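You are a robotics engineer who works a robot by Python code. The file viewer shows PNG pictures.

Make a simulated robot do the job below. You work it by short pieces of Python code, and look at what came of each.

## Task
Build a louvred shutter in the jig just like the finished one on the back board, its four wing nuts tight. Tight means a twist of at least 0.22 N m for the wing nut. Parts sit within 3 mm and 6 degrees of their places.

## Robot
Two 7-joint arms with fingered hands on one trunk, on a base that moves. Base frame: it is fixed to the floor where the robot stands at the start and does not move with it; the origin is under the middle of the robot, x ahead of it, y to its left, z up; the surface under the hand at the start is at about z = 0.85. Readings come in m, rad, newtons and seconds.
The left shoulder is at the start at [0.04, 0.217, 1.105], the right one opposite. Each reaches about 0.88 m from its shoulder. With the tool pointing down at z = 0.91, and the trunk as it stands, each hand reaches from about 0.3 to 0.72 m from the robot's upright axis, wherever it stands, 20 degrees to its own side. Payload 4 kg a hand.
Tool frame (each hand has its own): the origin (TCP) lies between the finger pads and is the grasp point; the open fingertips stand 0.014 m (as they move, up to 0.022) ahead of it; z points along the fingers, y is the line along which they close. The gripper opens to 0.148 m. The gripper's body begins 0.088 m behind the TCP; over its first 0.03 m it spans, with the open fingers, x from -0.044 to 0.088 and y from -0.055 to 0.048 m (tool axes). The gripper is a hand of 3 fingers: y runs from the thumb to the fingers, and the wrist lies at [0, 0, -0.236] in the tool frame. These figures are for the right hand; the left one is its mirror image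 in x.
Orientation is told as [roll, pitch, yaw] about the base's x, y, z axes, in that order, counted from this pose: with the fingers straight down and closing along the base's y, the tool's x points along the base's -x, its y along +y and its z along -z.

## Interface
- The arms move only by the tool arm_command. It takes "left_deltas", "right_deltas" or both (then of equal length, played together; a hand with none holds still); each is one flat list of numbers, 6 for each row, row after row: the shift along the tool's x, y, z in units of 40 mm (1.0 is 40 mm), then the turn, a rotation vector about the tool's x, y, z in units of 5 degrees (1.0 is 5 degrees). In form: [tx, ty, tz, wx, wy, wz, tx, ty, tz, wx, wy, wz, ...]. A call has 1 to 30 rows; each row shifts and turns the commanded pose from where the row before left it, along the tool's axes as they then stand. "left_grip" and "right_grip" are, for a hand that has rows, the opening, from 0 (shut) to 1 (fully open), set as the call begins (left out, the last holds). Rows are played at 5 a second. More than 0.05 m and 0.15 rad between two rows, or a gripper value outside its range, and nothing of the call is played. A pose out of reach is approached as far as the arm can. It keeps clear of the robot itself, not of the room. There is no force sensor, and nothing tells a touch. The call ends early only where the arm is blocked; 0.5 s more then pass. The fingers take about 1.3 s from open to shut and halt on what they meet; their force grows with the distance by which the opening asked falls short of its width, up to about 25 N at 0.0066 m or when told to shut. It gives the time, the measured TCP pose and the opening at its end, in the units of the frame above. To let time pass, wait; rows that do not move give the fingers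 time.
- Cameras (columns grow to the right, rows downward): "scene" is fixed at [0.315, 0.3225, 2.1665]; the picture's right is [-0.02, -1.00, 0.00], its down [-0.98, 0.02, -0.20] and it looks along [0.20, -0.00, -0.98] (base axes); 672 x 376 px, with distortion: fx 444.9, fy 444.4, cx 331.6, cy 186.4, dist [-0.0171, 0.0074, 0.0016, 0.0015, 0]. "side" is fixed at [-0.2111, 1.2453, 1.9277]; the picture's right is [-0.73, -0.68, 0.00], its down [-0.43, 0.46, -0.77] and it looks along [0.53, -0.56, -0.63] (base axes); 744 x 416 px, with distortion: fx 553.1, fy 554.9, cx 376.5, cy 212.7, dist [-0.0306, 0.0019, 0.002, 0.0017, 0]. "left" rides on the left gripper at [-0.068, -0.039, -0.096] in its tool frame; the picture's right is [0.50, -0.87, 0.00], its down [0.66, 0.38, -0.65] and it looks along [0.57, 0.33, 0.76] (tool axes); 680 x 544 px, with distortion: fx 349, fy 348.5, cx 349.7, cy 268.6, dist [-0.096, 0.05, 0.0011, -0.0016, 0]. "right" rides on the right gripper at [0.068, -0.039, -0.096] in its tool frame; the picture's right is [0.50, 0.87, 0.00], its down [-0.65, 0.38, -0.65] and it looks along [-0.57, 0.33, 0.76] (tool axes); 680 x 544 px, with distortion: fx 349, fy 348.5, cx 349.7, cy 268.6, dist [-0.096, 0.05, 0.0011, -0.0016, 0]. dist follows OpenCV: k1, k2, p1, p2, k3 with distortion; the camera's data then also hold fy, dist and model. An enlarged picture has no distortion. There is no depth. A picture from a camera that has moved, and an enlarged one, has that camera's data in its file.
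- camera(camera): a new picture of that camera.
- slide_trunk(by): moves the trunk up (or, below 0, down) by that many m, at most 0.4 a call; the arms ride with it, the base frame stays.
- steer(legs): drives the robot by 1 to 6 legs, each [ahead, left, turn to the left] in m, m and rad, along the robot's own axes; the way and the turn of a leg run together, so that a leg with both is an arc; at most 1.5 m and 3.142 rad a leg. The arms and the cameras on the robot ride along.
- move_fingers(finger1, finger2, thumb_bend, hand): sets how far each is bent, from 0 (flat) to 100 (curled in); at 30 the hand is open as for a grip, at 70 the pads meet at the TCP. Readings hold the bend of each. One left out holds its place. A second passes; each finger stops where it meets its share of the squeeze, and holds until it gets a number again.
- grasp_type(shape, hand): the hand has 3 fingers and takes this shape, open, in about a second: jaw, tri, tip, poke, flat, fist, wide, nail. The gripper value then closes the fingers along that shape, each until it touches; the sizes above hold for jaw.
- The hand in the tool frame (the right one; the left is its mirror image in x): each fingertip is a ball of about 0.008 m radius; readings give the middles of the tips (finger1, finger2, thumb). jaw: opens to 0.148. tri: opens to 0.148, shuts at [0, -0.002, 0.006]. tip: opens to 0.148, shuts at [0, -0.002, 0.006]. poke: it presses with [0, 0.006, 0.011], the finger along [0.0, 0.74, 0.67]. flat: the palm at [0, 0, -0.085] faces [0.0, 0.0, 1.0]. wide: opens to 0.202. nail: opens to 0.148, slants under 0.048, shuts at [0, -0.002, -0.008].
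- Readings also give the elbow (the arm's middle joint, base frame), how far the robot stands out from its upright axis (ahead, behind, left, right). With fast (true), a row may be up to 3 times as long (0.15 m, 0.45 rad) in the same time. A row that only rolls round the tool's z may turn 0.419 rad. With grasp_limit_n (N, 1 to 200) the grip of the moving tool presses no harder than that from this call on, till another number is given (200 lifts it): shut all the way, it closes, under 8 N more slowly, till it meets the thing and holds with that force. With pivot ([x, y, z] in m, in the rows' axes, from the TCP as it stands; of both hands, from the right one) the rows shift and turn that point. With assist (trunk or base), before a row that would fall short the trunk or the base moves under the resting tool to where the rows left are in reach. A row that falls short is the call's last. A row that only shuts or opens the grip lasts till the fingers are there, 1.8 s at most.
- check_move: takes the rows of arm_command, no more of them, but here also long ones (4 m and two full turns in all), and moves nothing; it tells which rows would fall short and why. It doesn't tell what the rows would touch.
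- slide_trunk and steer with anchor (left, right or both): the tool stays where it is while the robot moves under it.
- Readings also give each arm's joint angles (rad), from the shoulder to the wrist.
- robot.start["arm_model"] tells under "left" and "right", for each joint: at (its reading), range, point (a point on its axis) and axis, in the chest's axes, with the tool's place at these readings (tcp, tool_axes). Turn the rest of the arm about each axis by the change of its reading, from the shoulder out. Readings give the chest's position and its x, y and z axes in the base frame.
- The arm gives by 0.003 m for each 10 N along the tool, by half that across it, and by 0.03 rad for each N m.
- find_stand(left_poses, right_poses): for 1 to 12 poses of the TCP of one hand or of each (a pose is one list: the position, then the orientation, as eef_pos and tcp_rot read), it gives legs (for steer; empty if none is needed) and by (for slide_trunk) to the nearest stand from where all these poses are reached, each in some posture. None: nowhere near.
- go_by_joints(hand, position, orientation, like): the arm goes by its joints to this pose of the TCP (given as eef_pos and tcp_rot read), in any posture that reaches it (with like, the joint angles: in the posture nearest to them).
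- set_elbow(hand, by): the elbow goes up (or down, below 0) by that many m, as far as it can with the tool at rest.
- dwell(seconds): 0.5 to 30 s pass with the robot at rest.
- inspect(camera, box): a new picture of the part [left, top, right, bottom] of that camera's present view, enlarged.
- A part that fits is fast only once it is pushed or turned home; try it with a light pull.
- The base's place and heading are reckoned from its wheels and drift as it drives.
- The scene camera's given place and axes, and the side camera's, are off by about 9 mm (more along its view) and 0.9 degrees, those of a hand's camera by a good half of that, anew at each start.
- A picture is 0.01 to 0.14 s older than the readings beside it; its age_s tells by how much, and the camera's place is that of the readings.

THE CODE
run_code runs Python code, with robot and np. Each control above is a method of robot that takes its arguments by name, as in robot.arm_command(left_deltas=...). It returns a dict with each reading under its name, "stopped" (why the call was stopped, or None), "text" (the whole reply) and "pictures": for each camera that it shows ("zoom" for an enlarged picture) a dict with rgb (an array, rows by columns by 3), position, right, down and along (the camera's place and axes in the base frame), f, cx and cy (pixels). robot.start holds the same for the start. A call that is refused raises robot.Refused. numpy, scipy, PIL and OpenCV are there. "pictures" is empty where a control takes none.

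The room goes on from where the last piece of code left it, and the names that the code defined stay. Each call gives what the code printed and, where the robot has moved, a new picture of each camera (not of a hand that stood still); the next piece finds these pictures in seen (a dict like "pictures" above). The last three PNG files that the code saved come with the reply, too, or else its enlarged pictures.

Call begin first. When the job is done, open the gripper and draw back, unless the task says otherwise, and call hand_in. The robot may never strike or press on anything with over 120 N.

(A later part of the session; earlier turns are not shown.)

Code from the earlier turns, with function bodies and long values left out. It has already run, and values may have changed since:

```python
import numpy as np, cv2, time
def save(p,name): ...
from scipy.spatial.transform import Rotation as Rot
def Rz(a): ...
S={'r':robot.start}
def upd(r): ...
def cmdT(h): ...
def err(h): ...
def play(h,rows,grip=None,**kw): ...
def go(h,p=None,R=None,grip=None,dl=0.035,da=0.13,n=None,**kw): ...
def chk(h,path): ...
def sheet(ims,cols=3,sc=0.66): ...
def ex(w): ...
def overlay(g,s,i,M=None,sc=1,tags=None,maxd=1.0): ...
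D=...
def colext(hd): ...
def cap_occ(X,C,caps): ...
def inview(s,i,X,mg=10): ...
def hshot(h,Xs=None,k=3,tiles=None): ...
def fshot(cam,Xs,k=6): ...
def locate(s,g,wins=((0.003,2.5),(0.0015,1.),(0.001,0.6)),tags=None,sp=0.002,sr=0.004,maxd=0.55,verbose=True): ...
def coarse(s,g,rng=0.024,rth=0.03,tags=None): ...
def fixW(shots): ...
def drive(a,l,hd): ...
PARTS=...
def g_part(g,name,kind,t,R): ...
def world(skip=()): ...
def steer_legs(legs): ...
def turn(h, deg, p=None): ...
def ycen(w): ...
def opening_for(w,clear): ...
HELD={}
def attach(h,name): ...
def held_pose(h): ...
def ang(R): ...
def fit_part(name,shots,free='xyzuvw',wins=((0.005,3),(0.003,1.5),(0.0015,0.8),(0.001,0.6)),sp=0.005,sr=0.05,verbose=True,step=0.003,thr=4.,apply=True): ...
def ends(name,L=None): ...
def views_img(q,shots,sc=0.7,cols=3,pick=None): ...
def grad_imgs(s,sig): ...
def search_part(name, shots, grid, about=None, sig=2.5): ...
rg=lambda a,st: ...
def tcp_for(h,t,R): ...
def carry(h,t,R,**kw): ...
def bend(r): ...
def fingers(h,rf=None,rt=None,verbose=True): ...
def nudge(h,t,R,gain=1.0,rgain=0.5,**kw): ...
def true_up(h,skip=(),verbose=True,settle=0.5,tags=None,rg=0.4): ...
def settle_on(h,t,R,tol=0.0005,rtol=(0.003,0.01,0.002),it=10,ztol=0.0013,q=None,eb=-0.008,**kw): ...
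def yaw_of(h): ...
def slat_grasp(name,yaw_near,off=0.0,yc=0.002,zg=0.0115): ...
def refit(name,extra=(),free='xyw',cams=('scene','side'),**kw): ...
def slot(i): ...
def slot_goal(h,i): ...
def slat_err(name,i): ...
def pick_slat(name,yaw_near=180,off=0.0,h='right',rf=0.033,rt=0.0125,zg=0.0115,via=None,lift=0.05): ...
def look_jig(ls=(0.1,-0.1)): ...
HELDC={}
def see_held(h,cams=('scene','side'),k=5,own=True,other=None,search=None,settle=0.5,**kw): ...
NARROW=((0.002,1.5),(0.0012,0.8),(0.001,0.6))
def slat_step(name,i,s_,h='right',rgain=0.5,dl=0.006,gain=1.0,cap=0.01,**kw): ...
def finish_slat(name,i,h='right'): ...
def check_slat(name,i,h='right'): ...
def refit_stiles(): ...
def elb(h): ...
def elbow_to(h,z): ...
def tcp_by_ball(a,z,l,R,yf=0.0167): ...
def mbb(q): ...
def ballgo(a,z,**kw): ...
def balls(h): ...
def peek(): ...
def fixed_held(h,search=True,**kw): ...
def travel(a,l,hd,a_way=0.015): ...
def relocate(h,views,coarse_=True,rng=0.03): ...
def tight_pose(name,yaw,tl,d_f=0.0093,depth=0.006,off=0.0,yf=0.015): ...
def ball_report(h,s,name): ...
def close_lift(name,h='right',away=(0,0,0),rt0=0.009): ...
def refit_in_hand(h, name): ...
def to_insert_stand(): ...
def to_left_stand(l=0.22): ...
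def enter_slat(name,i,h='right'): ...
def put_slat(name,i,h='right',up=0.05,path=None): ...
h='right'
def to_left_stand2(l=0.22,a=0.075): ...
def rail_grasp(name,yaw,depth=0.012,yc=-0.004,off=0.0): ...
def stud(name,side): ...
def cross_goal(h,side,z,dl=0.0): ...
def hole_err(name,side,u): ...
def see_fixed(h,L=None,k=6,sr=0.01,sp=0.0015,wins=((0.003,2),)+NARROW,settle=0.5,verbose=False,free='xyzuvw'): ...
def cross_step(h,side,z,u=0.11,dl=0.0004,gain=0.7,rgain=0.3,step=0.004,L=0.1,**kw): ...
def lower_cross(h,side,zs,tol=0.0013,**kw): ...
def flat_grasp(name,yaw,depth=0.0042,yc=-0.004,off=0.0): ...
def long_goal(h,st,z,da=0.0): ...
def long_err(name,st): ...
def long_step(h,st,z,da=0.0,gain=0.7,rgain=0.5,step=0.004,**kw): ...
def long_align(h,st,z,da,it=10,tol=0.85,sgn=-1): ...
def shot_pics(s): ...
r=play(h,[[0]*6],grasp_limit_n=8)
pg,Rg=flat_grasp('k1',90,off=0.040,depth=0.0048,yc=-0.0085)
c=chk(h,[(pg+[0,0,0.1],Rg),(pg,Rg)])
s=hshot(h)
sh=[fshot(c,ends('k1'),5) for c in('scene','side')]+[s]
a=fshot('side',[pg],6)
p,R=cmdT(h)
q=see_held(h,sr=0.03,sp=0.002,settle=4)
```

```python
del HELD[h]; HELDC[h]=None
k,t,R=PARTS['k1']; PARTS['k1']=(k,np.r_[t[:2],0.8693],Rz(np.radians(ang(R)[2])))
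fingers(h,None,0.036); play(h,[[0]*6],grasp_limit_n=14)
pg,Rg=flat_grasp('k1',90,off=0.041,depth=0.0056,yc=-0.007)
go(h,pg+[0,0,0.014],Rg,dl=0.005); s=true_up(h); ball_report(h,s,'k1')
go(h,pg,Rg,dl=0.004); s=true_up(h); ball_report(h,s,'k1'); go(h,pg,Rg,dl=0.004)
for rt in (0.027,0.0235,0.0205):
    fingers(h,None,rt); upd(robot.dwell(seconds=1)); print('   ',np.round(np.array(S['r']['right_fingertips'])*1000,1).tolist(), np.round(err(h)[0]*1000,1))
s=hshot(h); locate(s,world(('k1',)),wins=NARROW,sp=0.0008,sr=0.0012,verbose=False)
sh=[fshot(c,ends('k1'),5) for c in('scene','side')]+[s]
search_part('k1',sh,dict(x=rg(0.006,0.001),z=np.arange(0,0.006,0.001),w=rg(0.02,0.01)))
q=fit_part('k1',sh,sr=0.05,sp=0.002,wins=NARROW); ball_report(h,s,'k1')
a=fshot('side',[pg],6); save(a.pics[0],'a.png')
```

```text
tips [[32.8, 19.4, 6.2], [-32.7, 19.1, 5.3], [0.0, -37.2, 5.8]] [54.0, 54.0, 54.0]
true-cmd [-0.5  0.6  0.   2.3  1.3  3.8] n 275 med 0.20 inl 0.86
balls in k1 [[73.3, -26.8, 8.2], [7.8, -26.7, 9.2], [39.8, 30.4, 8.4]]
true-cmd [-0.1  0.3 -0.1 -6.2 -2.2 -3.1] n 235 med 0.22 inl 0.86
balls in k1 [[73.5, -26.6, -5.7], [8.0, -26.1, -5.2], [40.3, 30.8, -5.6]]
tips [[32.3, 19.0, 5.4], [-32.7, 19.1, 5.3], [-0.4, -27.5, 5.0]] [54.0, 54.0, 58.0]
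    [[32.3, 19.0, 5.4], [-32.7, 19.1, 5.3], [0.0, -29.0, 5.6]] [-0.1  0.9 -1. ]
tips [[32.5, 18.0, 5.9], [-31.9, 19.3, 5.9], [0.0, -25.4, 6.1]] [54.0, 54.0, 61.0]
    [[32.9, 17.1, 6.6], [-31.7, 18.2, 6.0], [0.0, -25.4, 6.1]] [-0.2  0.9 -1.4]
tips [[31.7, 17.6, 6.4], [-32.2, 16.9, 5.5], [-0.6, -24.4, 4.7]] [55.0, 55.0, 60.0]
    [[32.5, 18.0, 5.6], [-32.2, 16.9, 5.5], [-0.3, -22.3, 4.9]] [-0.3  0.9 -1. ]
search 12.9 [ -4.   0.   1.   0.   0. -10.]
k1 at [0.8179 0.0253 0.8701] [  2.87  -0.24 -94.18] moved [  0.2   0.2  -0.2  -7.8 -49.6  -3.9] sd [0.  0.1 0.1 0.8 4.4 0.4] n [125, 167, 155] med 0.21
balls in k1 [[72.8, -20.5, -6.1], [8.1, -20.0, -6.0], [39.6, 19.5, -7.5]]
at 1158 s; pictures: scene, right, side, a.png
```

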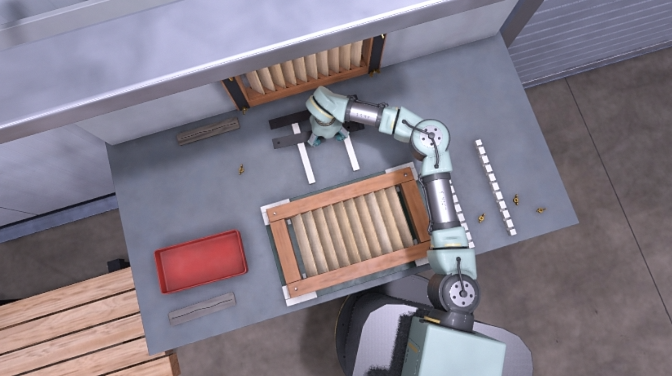

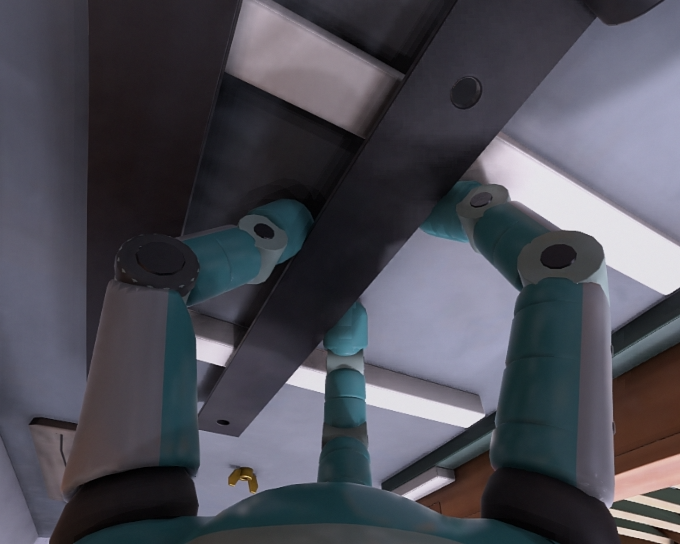

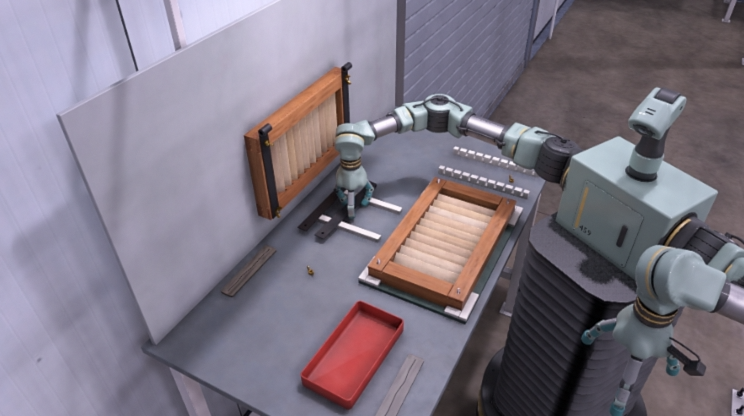

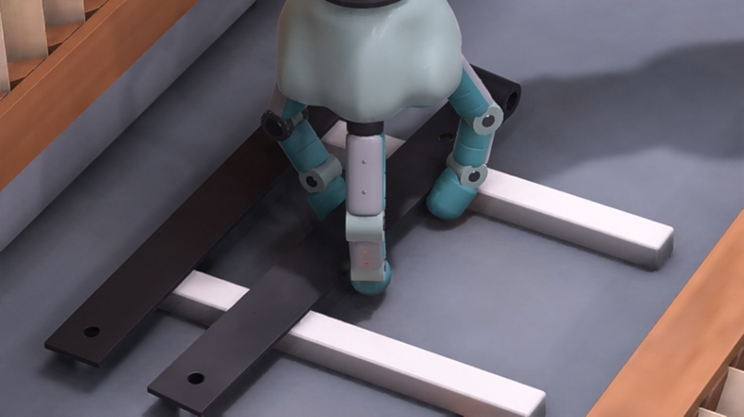

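```python
attach(h,'k1'); HELDC[h]=None
p,R=cmdT(h); go(h,p+[0,0,0.008],dl=0.001)
q=see_held(h,sr=0.05,sp=0.002,search=dict(z=np.arange(-0.009,0.003,0.001),u=rg(0.04,0.01),v=rg(0.06,0.03),x=rg(0.002,0.001)))
print(np.round(HELD[h][1]*1000,1),ang(HELD[h][2]), S['r']['right_fingertips']); ball_report(h,q['own'],'k1')
q=see_held(h,sr=0.03,sp=0.002,settle=4); print(np.round(HELD[h][1]*1000,1),ang(HELD[h][2]), S['r']['right_fingertips']); ball_report(h,q['own'],'k1')
save(views_img(q,q['shots'],0.8,2,[0,1,2,3,8]),'b.png')
```

```text
search 12.1 [ -2.   0.   2. -10. -30.   0.]
k1 at [0.8183 0.0262 0.8782] [  2.87  -0.63 -94.15] moved [ 2.4  0.9 -1.9  3.2 30.4  0.4] sd [0.  0.1 0.1 0.8 4.2 0.4] n [125, 171, 157] med 0.21
[-42.   -3.5  -0.5] [-177.13    0.63    0.77] [[0.0325, 0.018, 0.0056], [-0.0322, 0.0169, 0.0055], [-0.0003, -0.0223, 0.0049]]
balls in k1 [[73.2, -20.5, -6.3], [8.5, -20.0, -5.7], [40.0, 19.5, -7.5]]
k1 at [0.8183 0.0263 0.8782] [  2.82  -0.64 -94.15] moved [ 0.  -0.  -0.  -0.   1.  -0.1] sd [0.  0.1 0.1 0.8 4.1 0.4] n [125, 174, 157] med 0.20
[-42.1  -3.5  -0.5] [-177.18    0.64    0.77] [[0.0325, 0.018, 0.0056], [-0.0322, 0.0169, 0.0055], [-0.0003, -0.0223, 0.0049]]
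balls in k1 [[73.2, -20.5, -6.3], [8.5, -20.0, -5.7], [40.0, 19.5, -7.4]]
at 1164 s; pictures: scene, right, side, b.png
```

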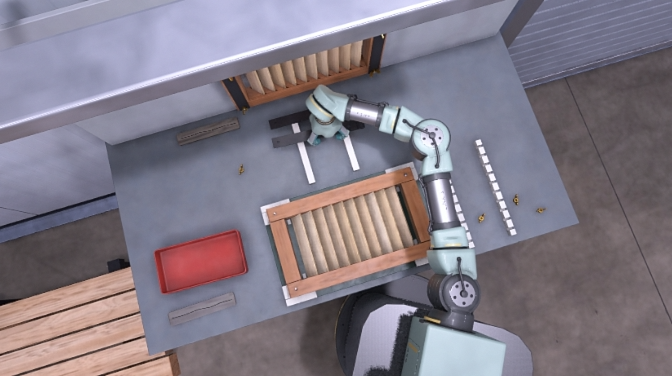

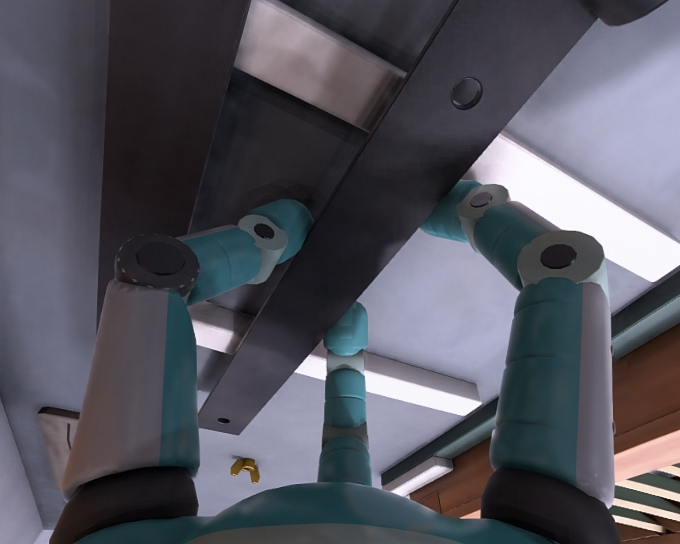

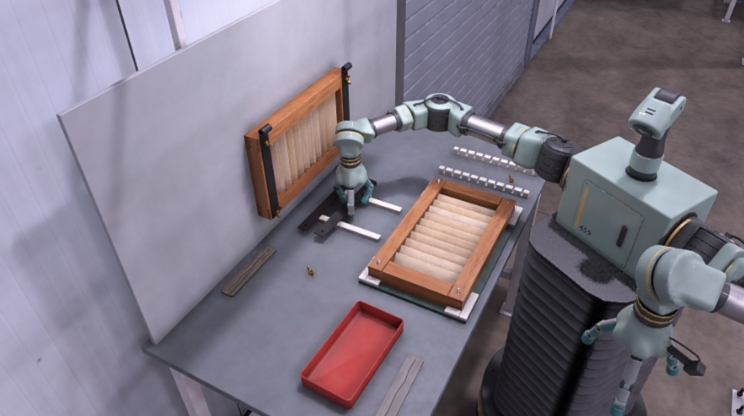

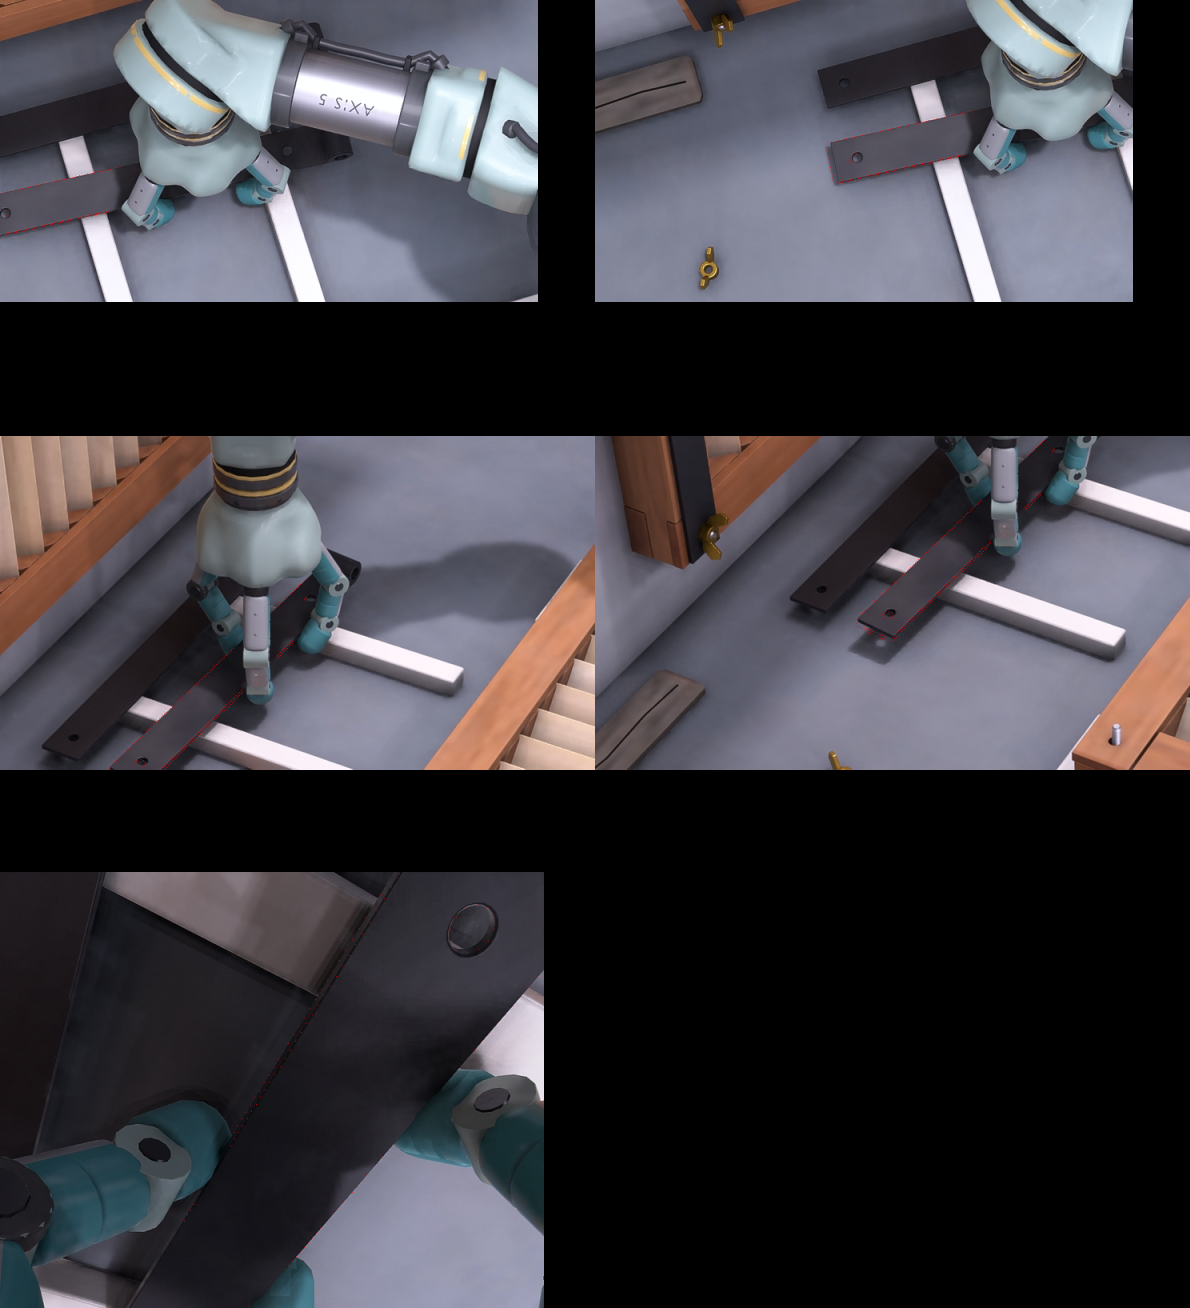

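```python
p,R=cmdT(h); go(h,p+[-0.005,0,0.015],dl=0.003); go(h,p+[-0.06,0,0.07],dl=0.008)
q=see_held(h,sr=0.03,sp=0.002); print(np.round(HELD[h][1]*1000,1),ang(HELD[h][2]))
def strap_goal(side,z):
    a,b=stud('A',side),stud('B',side); m=(a+b)/2; return np.array([m[0],m[1],z]),Rz(np.arctan2(b[1]-a[1],b[0]-a[0]))
t,R=strap_goal(1,0.965); Rr=R@ex([np.radians(1.5),0,0]); pt,Rt=tcp_for(h,t,Rr)
c=chk(h,[(pt,Rt),(pt-[0,0,0.05],Rt)]); print(c)
if 'every row is in reach' in c:
    carry(h,t,Rr,dl=0.012,da=0.055)
    q=see_held(h,sr=0.03,sp=0.002); print(np.round(HELD[h][1]*1000,1),ang(HELD[h][2]),hole_err('k1',1,0.11),elb(h))
save(views_img(q,q['shots'],0.8,2,[0,1,2,3,5,6]),'b.png')
```

```text
k1 at [0.7586 0.0248 0.9496] [  3.43  -0.8  -94.29] moved [ 0.1  0.1  0.1 -3.5 -9.5 -1.9] sd [0.  0.1 0.1 0.7 3.9 0.3] n [119, 182, 163] med 0.19
[-40.6  -3.8  -1.9] [-176.57    0.8     0.91]
every row is in reach
right fingertips at the last pose, as now bent (base frame): [[0.459, 0.456, 0.907], [0.396, 0.442, 0.907], [0.418, 0.488, 0.906]]
k1 at [0.5029 0.1991 0.9647] [ 1.49  0.15 -0.63] moved [ 0.4  0.2 -0.3 -5.7 -1.  -7.5] sd [0.1 0.1 0.1 2.7 0.9 0.6] n [60, 251, 160] med 0.35
[-38.   -4.2  -1.7] [-176.57    0.62    1.53] [[2.4, 1.6, 965.0], [2.7, -0.8, 964.4]] [ 0.619 -0.07   1.191]
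at 1177 s; pictures: scene, right, side, b.png
```

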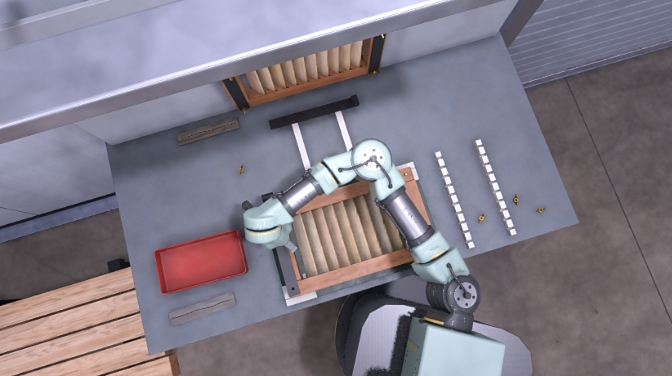

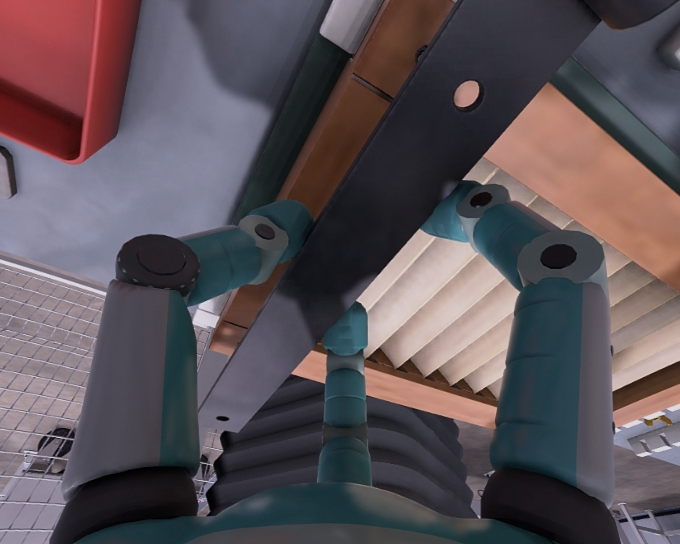

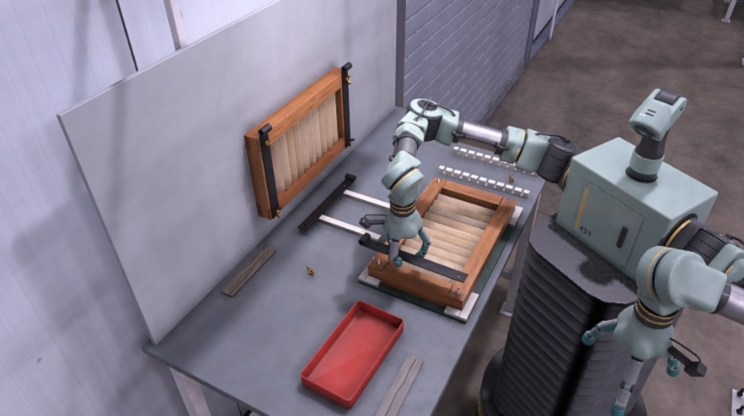

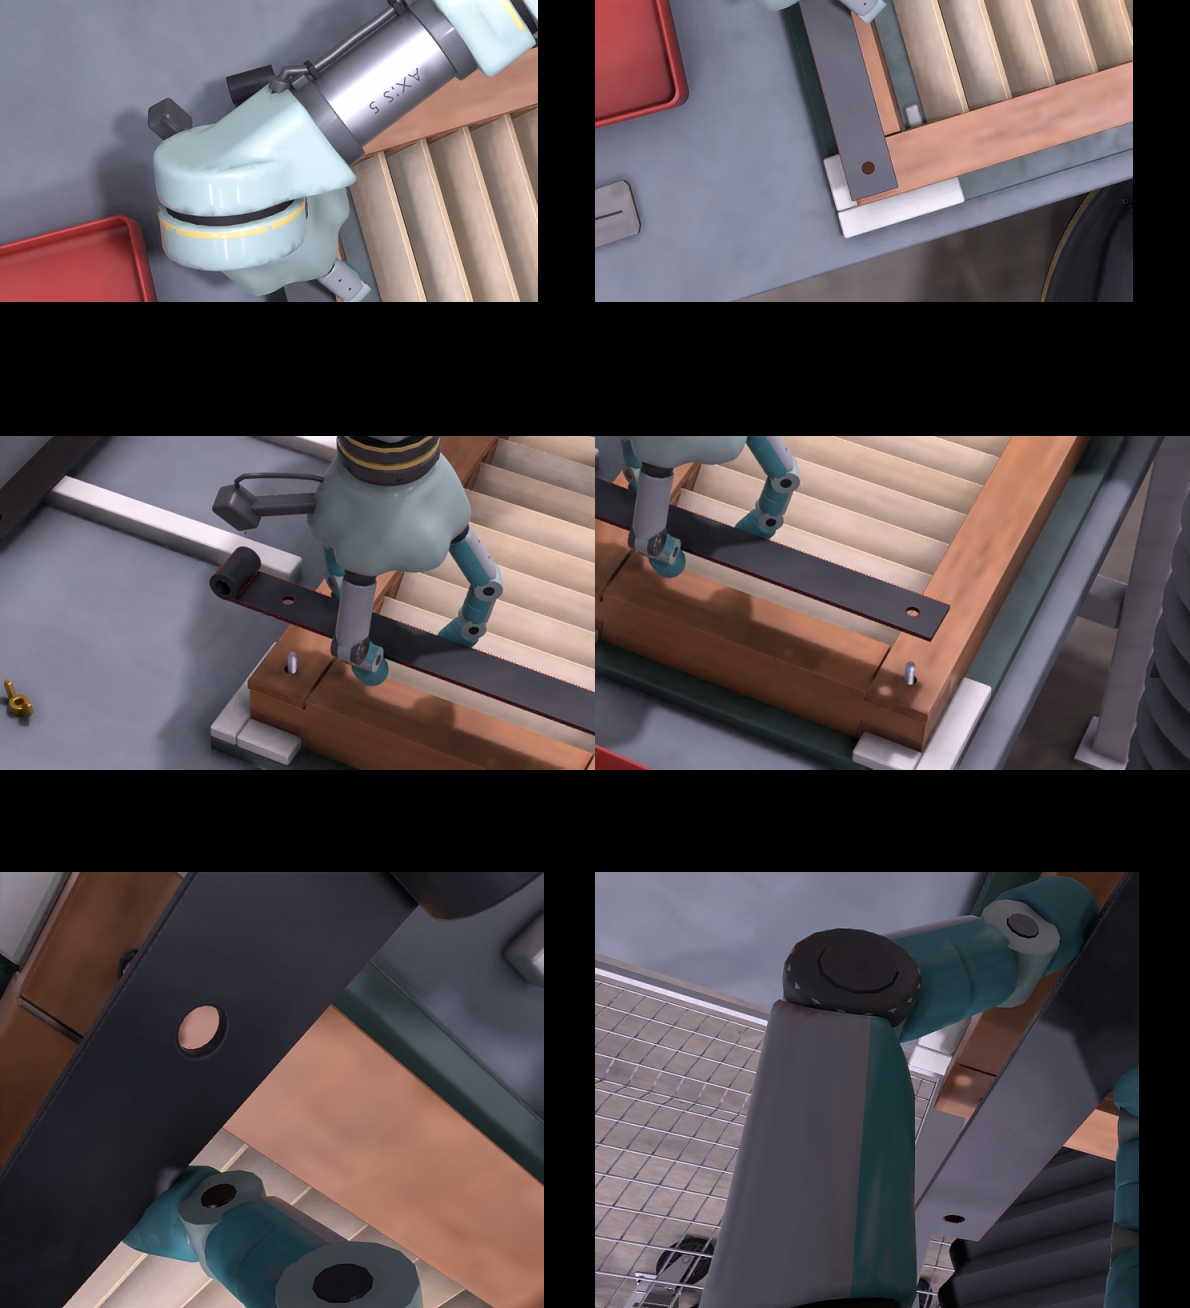

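```python
D['KL0']=0.1262
def strap_step(h,side,z,gain=0.7,rgain=0.5,step=0.003,own=True,roll=1.5):
    name=HELD[h][0]; t,R=strap_goal(side,z); R=R@ex([np.radians(roll),0,0]); k,t0,R0_=PARTS[name]; w=Rot.from_matrix(R@R0_.T).as_rotvec(); w[0]*=0.3
    tt=t0+gain*(t-t0); tt[2]=z; carry(h,tt,ex(rgain*w)@R0_,dl=step)
    q=see_held(h,sr=0.01,sp=0.0015,verbose=False,own=own)
    print('z %.4f'%z,'holes',hole_err(name,side,0.11),'ang',np.round(ang(PARTS[name][2]),2).tolist(),'med %.2f'%q['_med'],[0 if M is None else len(M['e']) for M in q['_Ms']],'inhand',np.round(HELD[h][1]*1000,1)); return q
q=strap_step(h,1,0.936,gain=1,rgain=0.8,step=0.006)
for i in range(6):
    q=strap_step(h,1,0.930,gain=0.7,rgain=0.45); he=np.array(hole_err('k1',1,0.11))
    if np.abs(he[:,:2]).max()<0.65: break
sh=[fshot(c,ends('k1',0.11),6) for c in('scene','side')]
q2=fit_part('k1',sh,sr=0.01,sp=0.0015,wins=NARROW,apply=False)
save(views_img(q,q['shots'],1,2,[1,2,3,5]),'b.png')
```

```text
z 0.9360 holes [[-1.8, 0.5, 936.3], [-1.6, -0.2, 936.0]] ang [1.41, 0.09, -0.16] med 0.33 [59, 248, 162] inhand [-39.7  -4.4  -1.8]
z 0.9300 holes [[-0.7, -0.1, 930.0], [-0.5, -0.7, 929.8]] ang [1.45, 0.06, -0.16] med 0.52 [59, 243, 163] inhand [-39.8  -3.9  -1.7]
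z 0.9300 holes [[0.4, -0.5, 930.2], [0.6, 1.4, 930.7]] ang [1.87, -0.13, 0.5] med 0.44 [59, 250, 168] inhand [-39.1  -4.5  -2.2]
z 0.9300 holes [[-0.1, 0.4, 929.6], [0.1, -0.2, 929.7]] ang [1.29, -0.03, -0.16] med 0.57 [59, 245, 161] inhand [-39.3  -4.4  -1.8]
k1 at [0.5004 0.1995 0.9301] [ 2.15 -0.38  0.16] moved [ 0.1  0.7  0.4 14.9 -6.1  5.7] sd [0.2 0.1 0.2 3.3 1.9 1.7] n [56, 247] med 0.33
at 1183 s; pictures: scene, right, side, b.png
```

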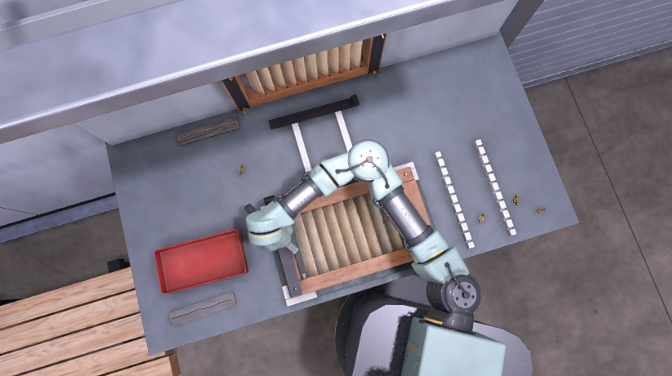

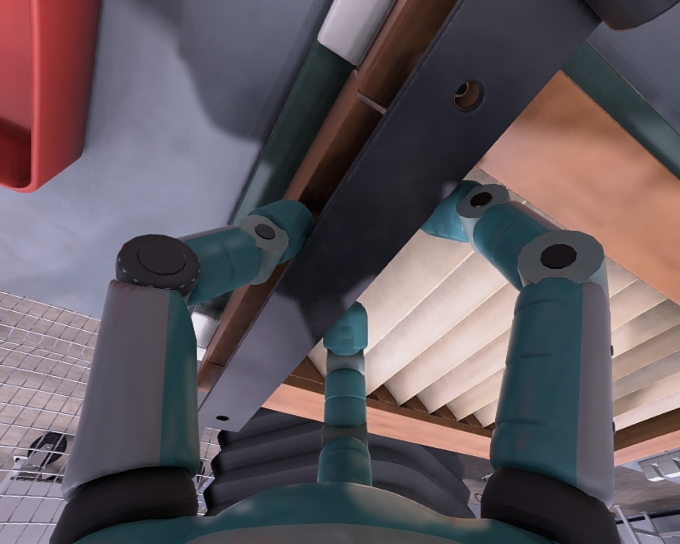

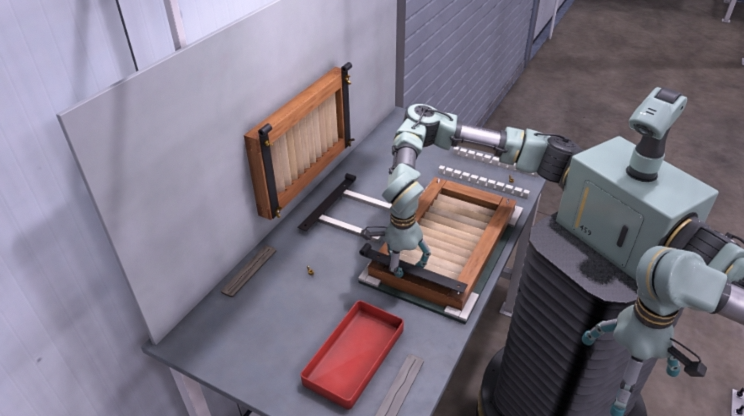

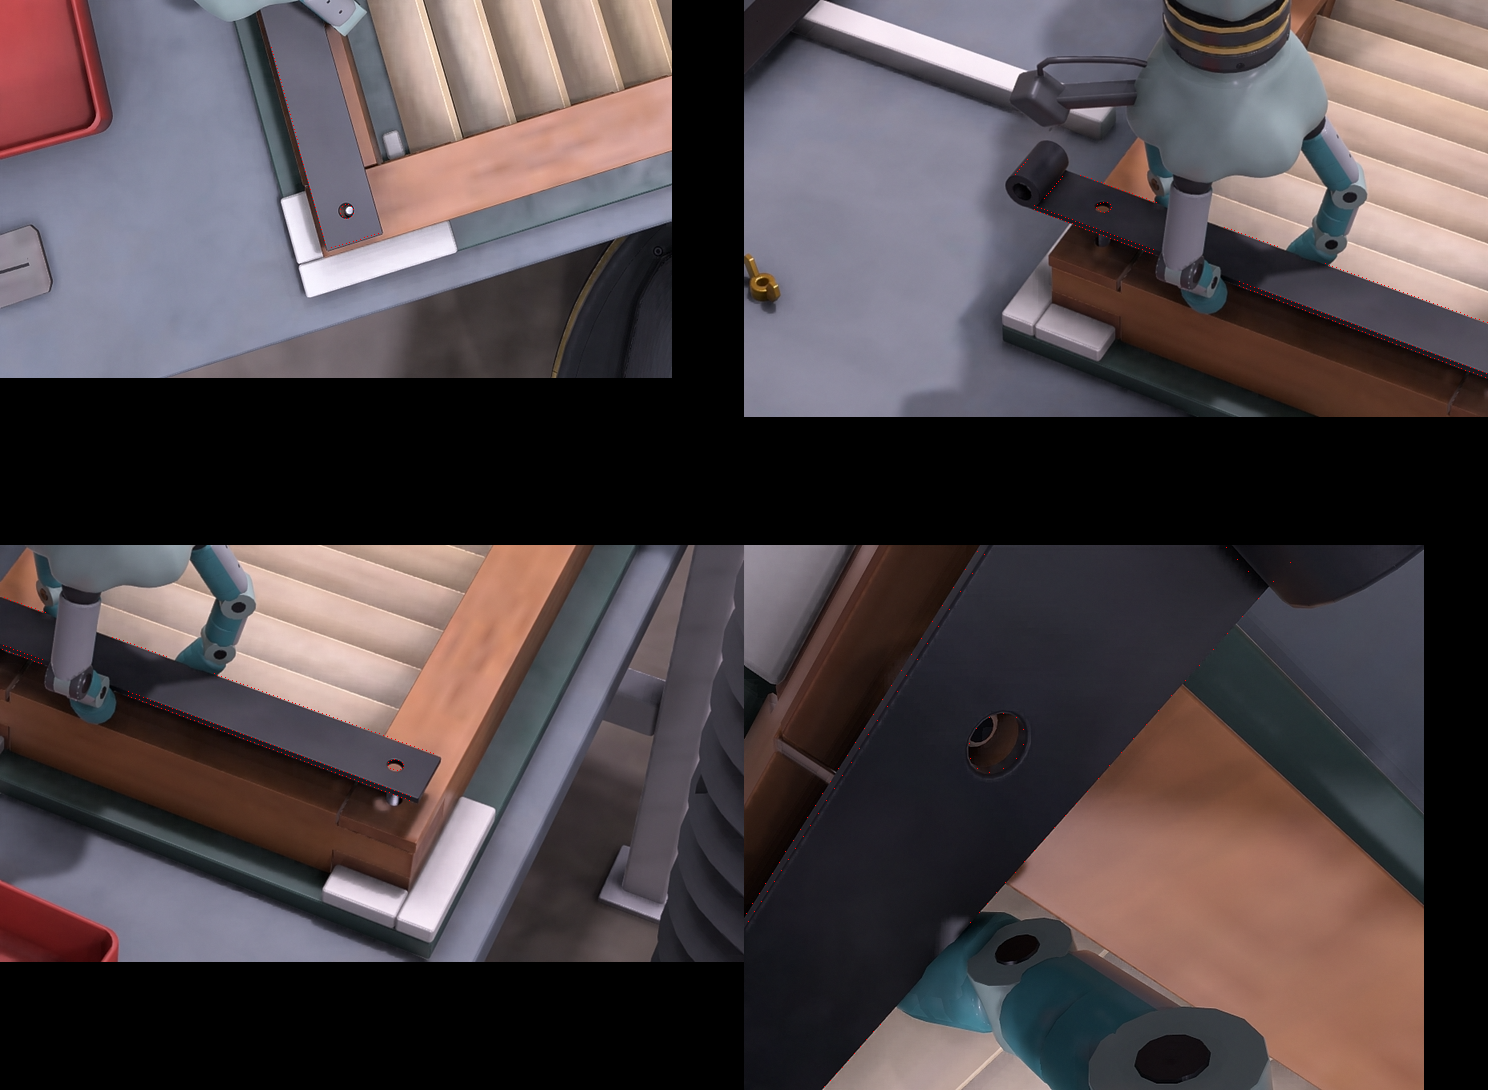

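```python
q=strap_step(h,1,0.926,gain=0.3,rgain=0,step=0.002)
ims=[overlay(q['g'],q['shots'][0],1),overlay(q['g'],q['shots'][2],1)]
q=strap_step(h,1,0.9215,gain=0.3,rgain=0,step=0.0015)
ims+=[overlay(q['g'],q['shots'][0],1),overlay(q['g'],q['shots'][2],1),overlay(q['g'],q['shots'][1],0),overlay(q['g'],q['shots'][1],1)]
save(sheet(ims,2,0.9),'b.png')
```

```text
z 0.9260 holes [[-0.5, 0.2, 924.9], [-0.2, 0.3, 925.7]] ang [1.95, -0.21, 0.01] med 0.32 [59, 244, 170] inhand [-39.6  -4.6  -1.1]
z 0.9215 holes [[-1.3, -6.1, 921.2], [-1.1, -0.4, 923.5]] ang [7.93, -0.59, 1.5] med 0.49 [56, 246, 210] inhand [-40.7  -1.2  -1.8]
at 1186 s; pictures: scene, right, side, b.png
```

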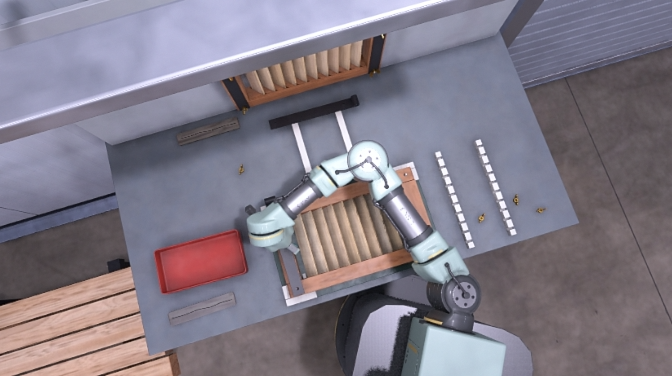

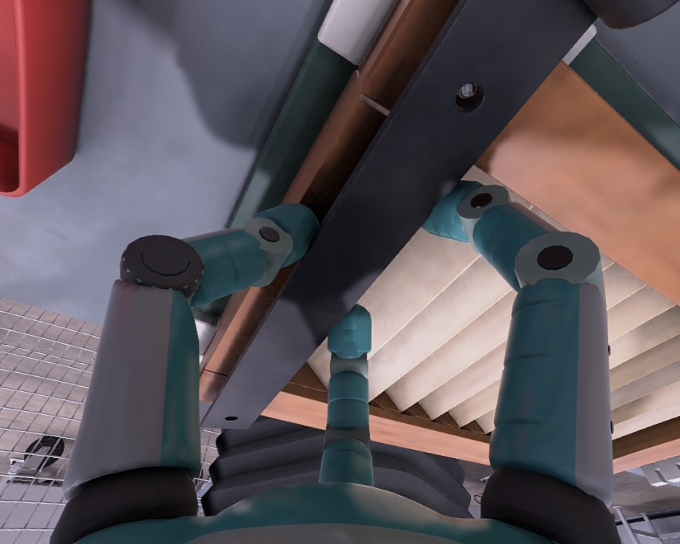

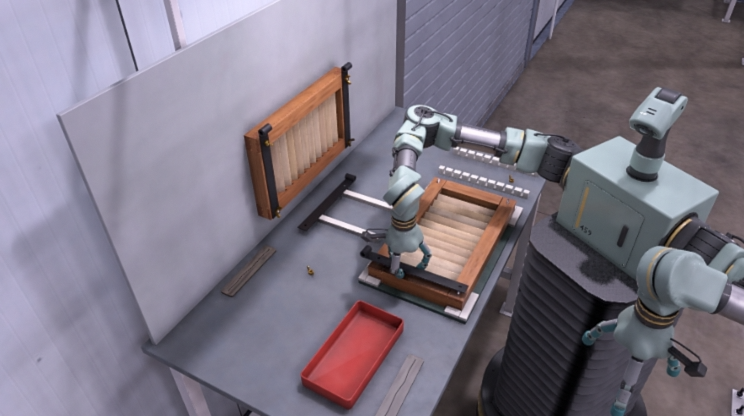

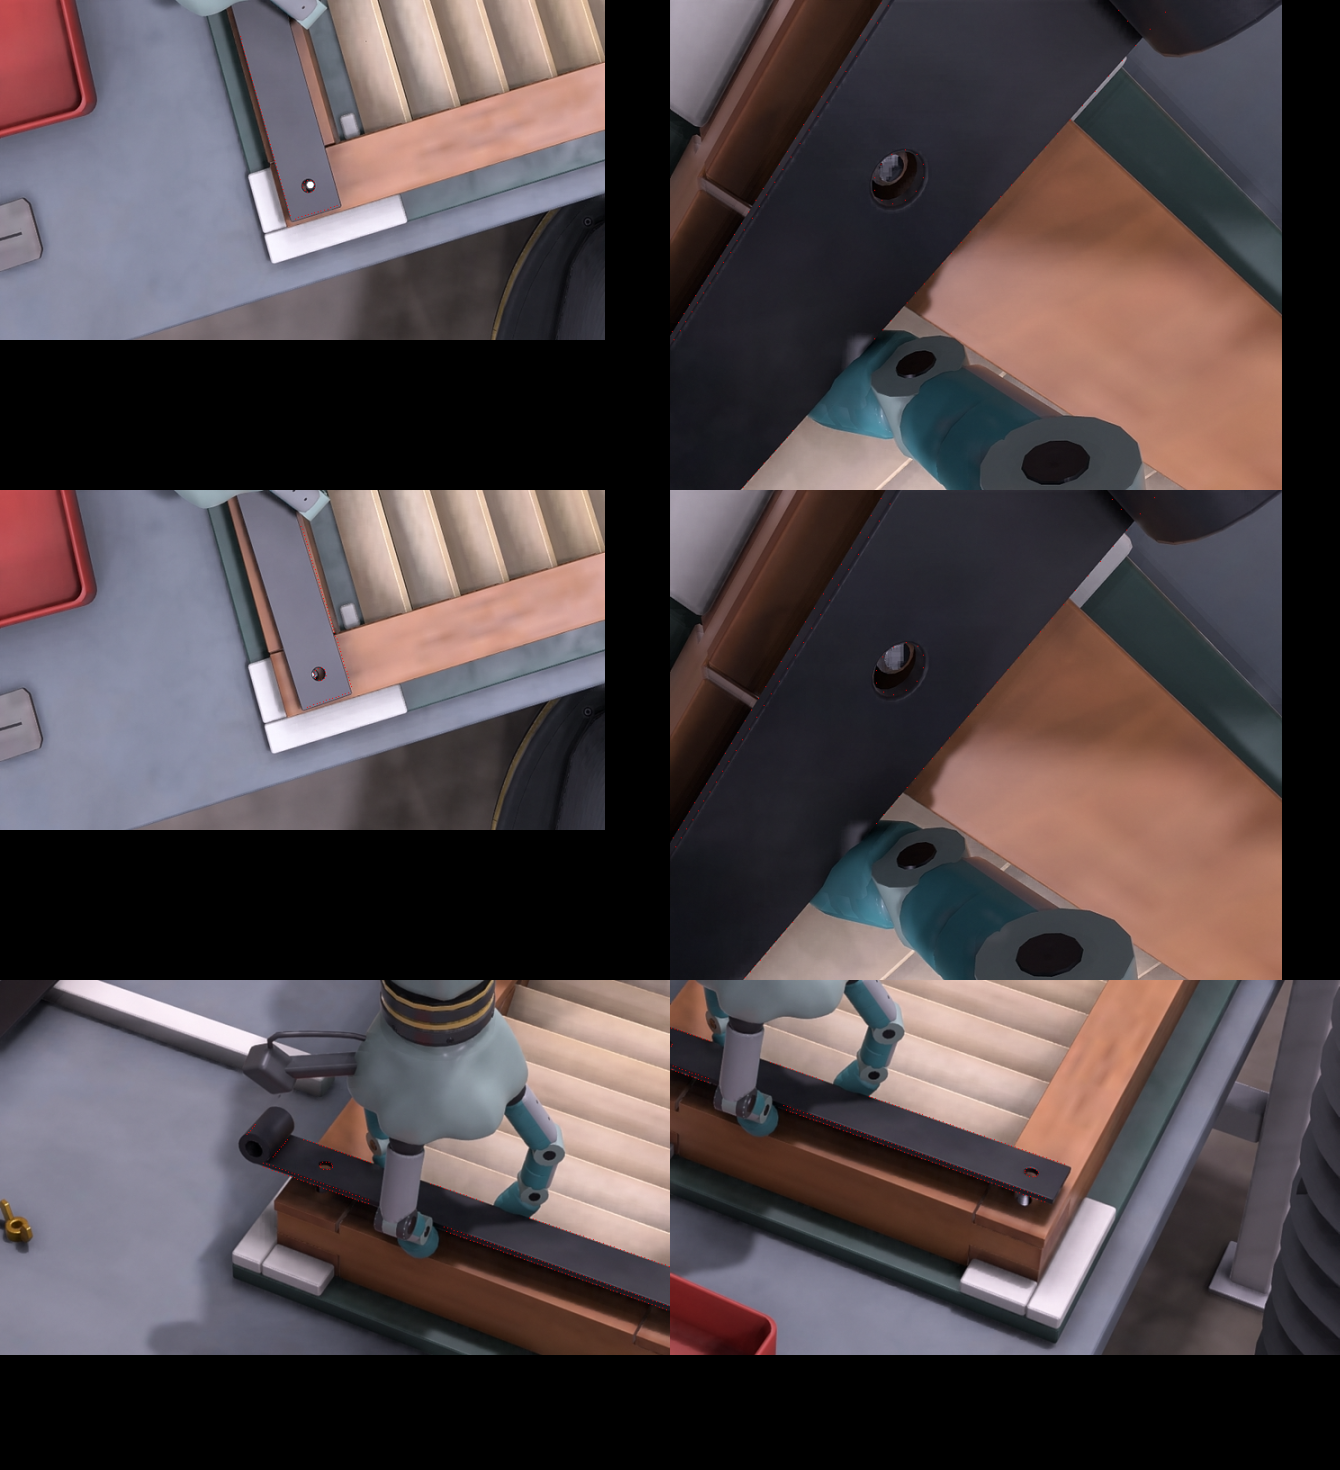

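```python
print(S['r']['right_fingertips']); ball_report(h,q['own'],'k1')
p,R=cmdT(h); go(h,p+[0,0,0.005],dl=0.001)
q=see_held(h,sr=0.03,sp=0.002,wins=((0.003,2),)+NARROW); print(hole_err('k1',1,0.11),np.round(HELD[h][1]*1000,1),ang(HELD[h][2]))
print(S['r']['right_fingertips']); ball_report(h,q['own'],'k1')
save(views_img(q,q['shots'],0.9,2,[1,2,3,5,6,8]),'b.png')
```

```text
[[0.0332, 0.0185, 0.0056], [-0.0337, 0.0212, 0.0051], [0.0003, -0.0196, 0.0034]]
balls in k1 [[73.7, -19.8, -3.8], [6.8, -21.9, -1.6], [41.0, 18.3, -7.7]]
k1 at [0.4992 0.1974 0.9248] [ 7.16 -1.04 -0.78] moved [ -1.1   1.5  -1.1 -14.6 -11.4 -39.8] sd [0.1 0.1 0.1 4.7 1.5 0.7] n [57, 169, 183] med 0.81
[[-1.2, 0.1, 922.8], [-1.0, -2.8, 926.8]] [-40.4  -3.2   0.7] [-170.87    1.66    2.13]
[[0.0324, 0.0194, 0.006], [-0.0321, 0.0189, 0.0057], [-0.0001, -0.0209, 0.0043]]
balls in k1 [[74.6, -19.3, -4.3], [10.2, -20.7, -1.8], [40.8, 19.7, -7.9]]
at 1188 s; pictures: scene, right, side, b.png
```

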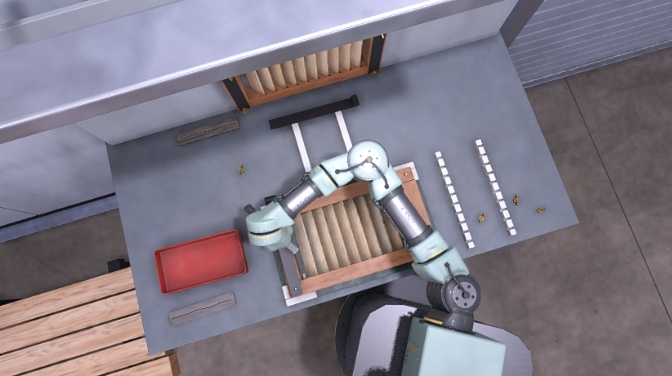

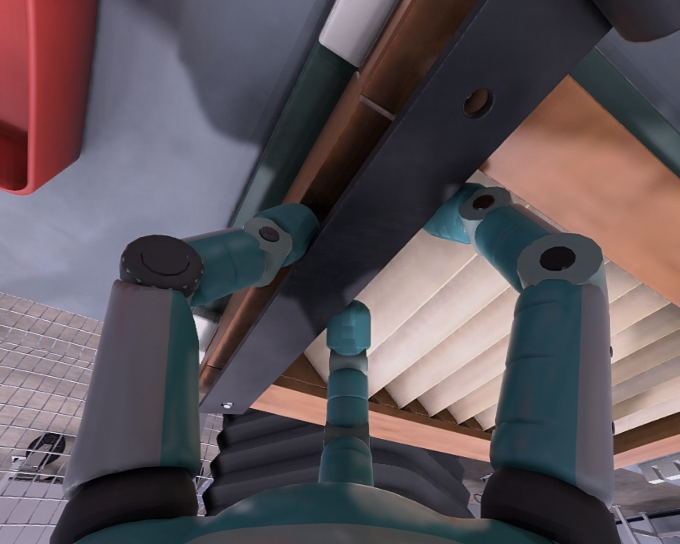

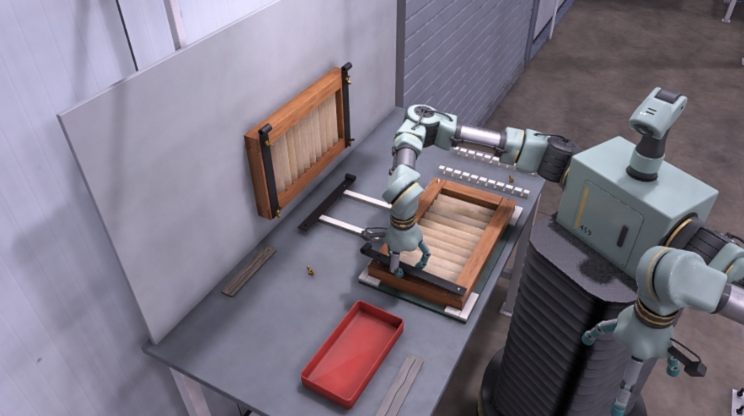

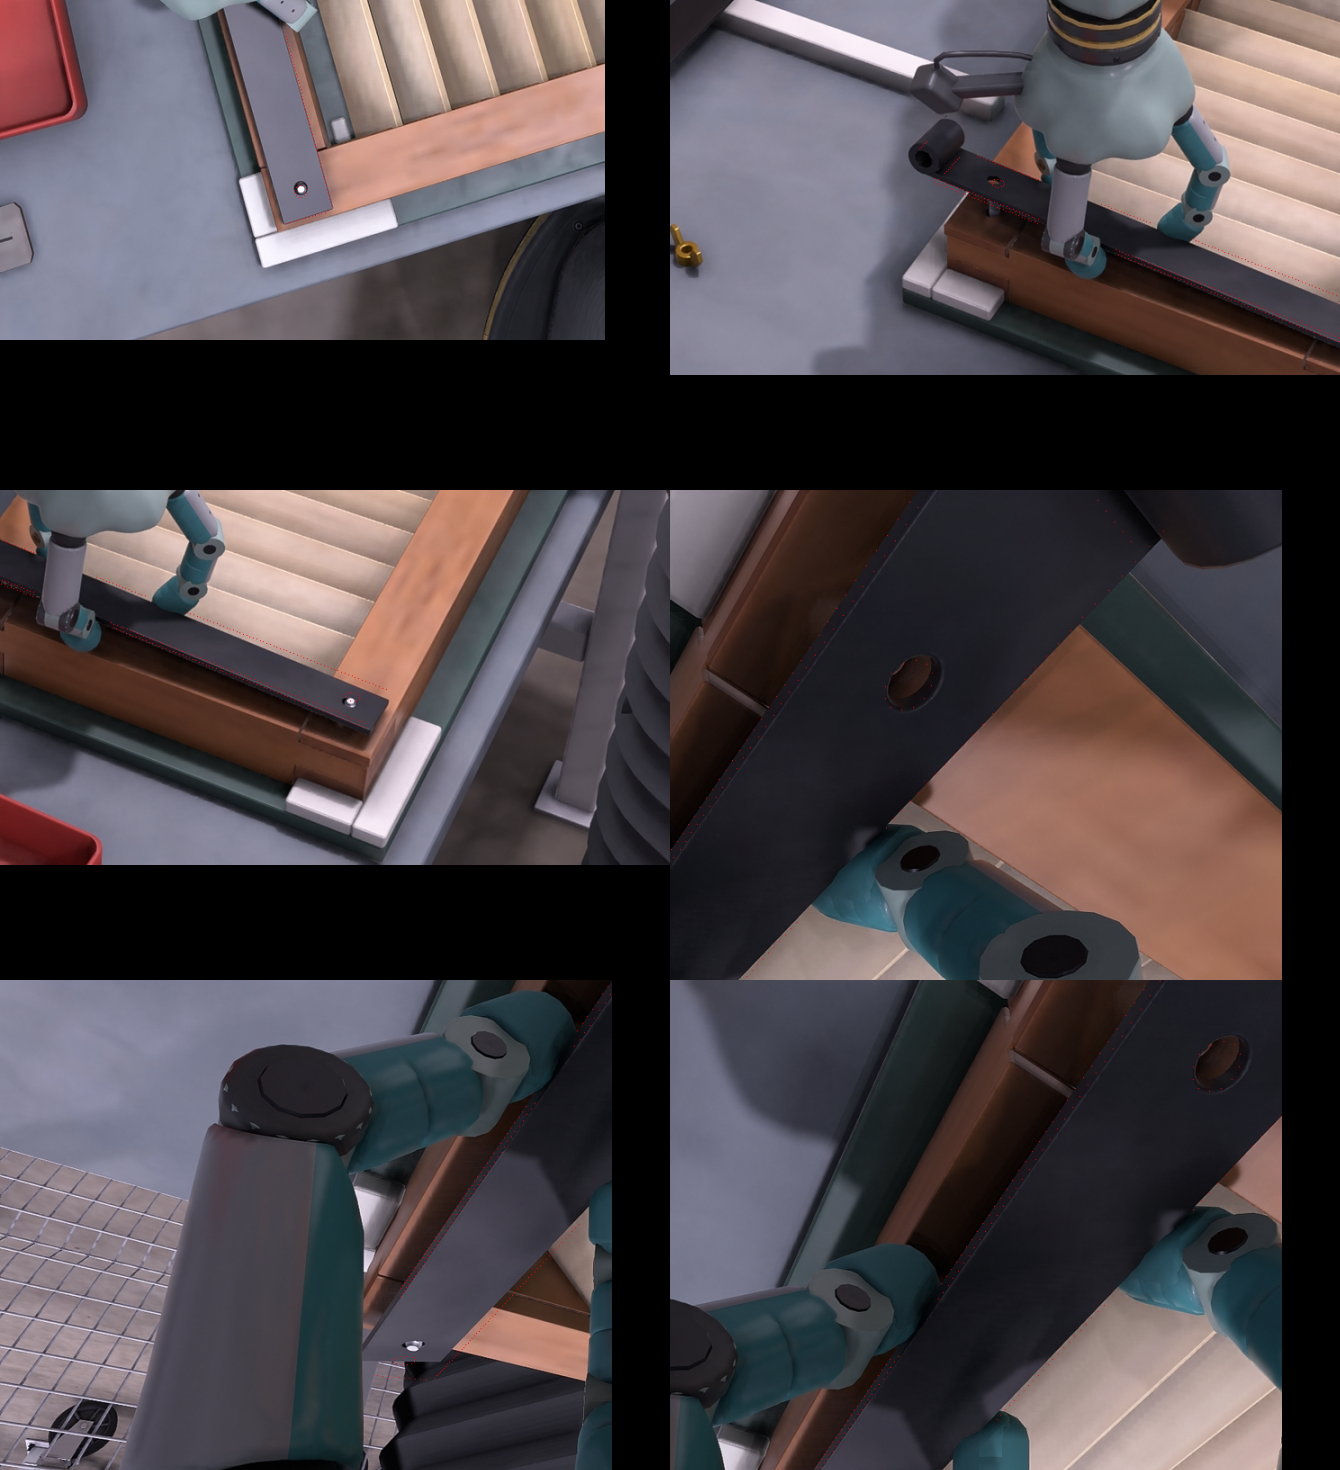

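```python
sh=q['shots']
search_part('k1',sh,dict(y=rg(0.003,0.001),z=rg(0.003,0.001),u=rg(0.1,0.05),v=np.arange(-0.06,0.0101,0.01),w=rg(0.02,0.005)),about=PARTS['k1'][1]+[0.06,0,0],sig=2)
q2=fit_part('k1',sh,sr=0.03,sp=0.002,wins=((0.003,2),)+NARROW); print(hole_err('k1',1,0.11)); ball_report(h,q['own'],'k1')
save(views_img(q2,sh,0.9,2,[1,2,3,5,6,8]),'b.png')
```

```text
search 13.7 [  0.   0.   0.  50. -30.  10.]
k1 at [0.4998 0.197  0.9228] [10.67 -3.34 -0.22] moved [  0.5   0.2  -0.1  11.  -10.6   1.9] sd [0.1 0.1 0.1 2.3 1.1 0.7] n [56, 240, 233] med 0.43
[[-0.4, -1.3, 916.4], [-0.6, -2.1, 929.2]]
balls in k1 [[73.6, -20.1, -4.0], [9.3, -20.3, 1.0], [40.3, 19.2, -8.7]]
at 1188 s; pictures: b.png
```

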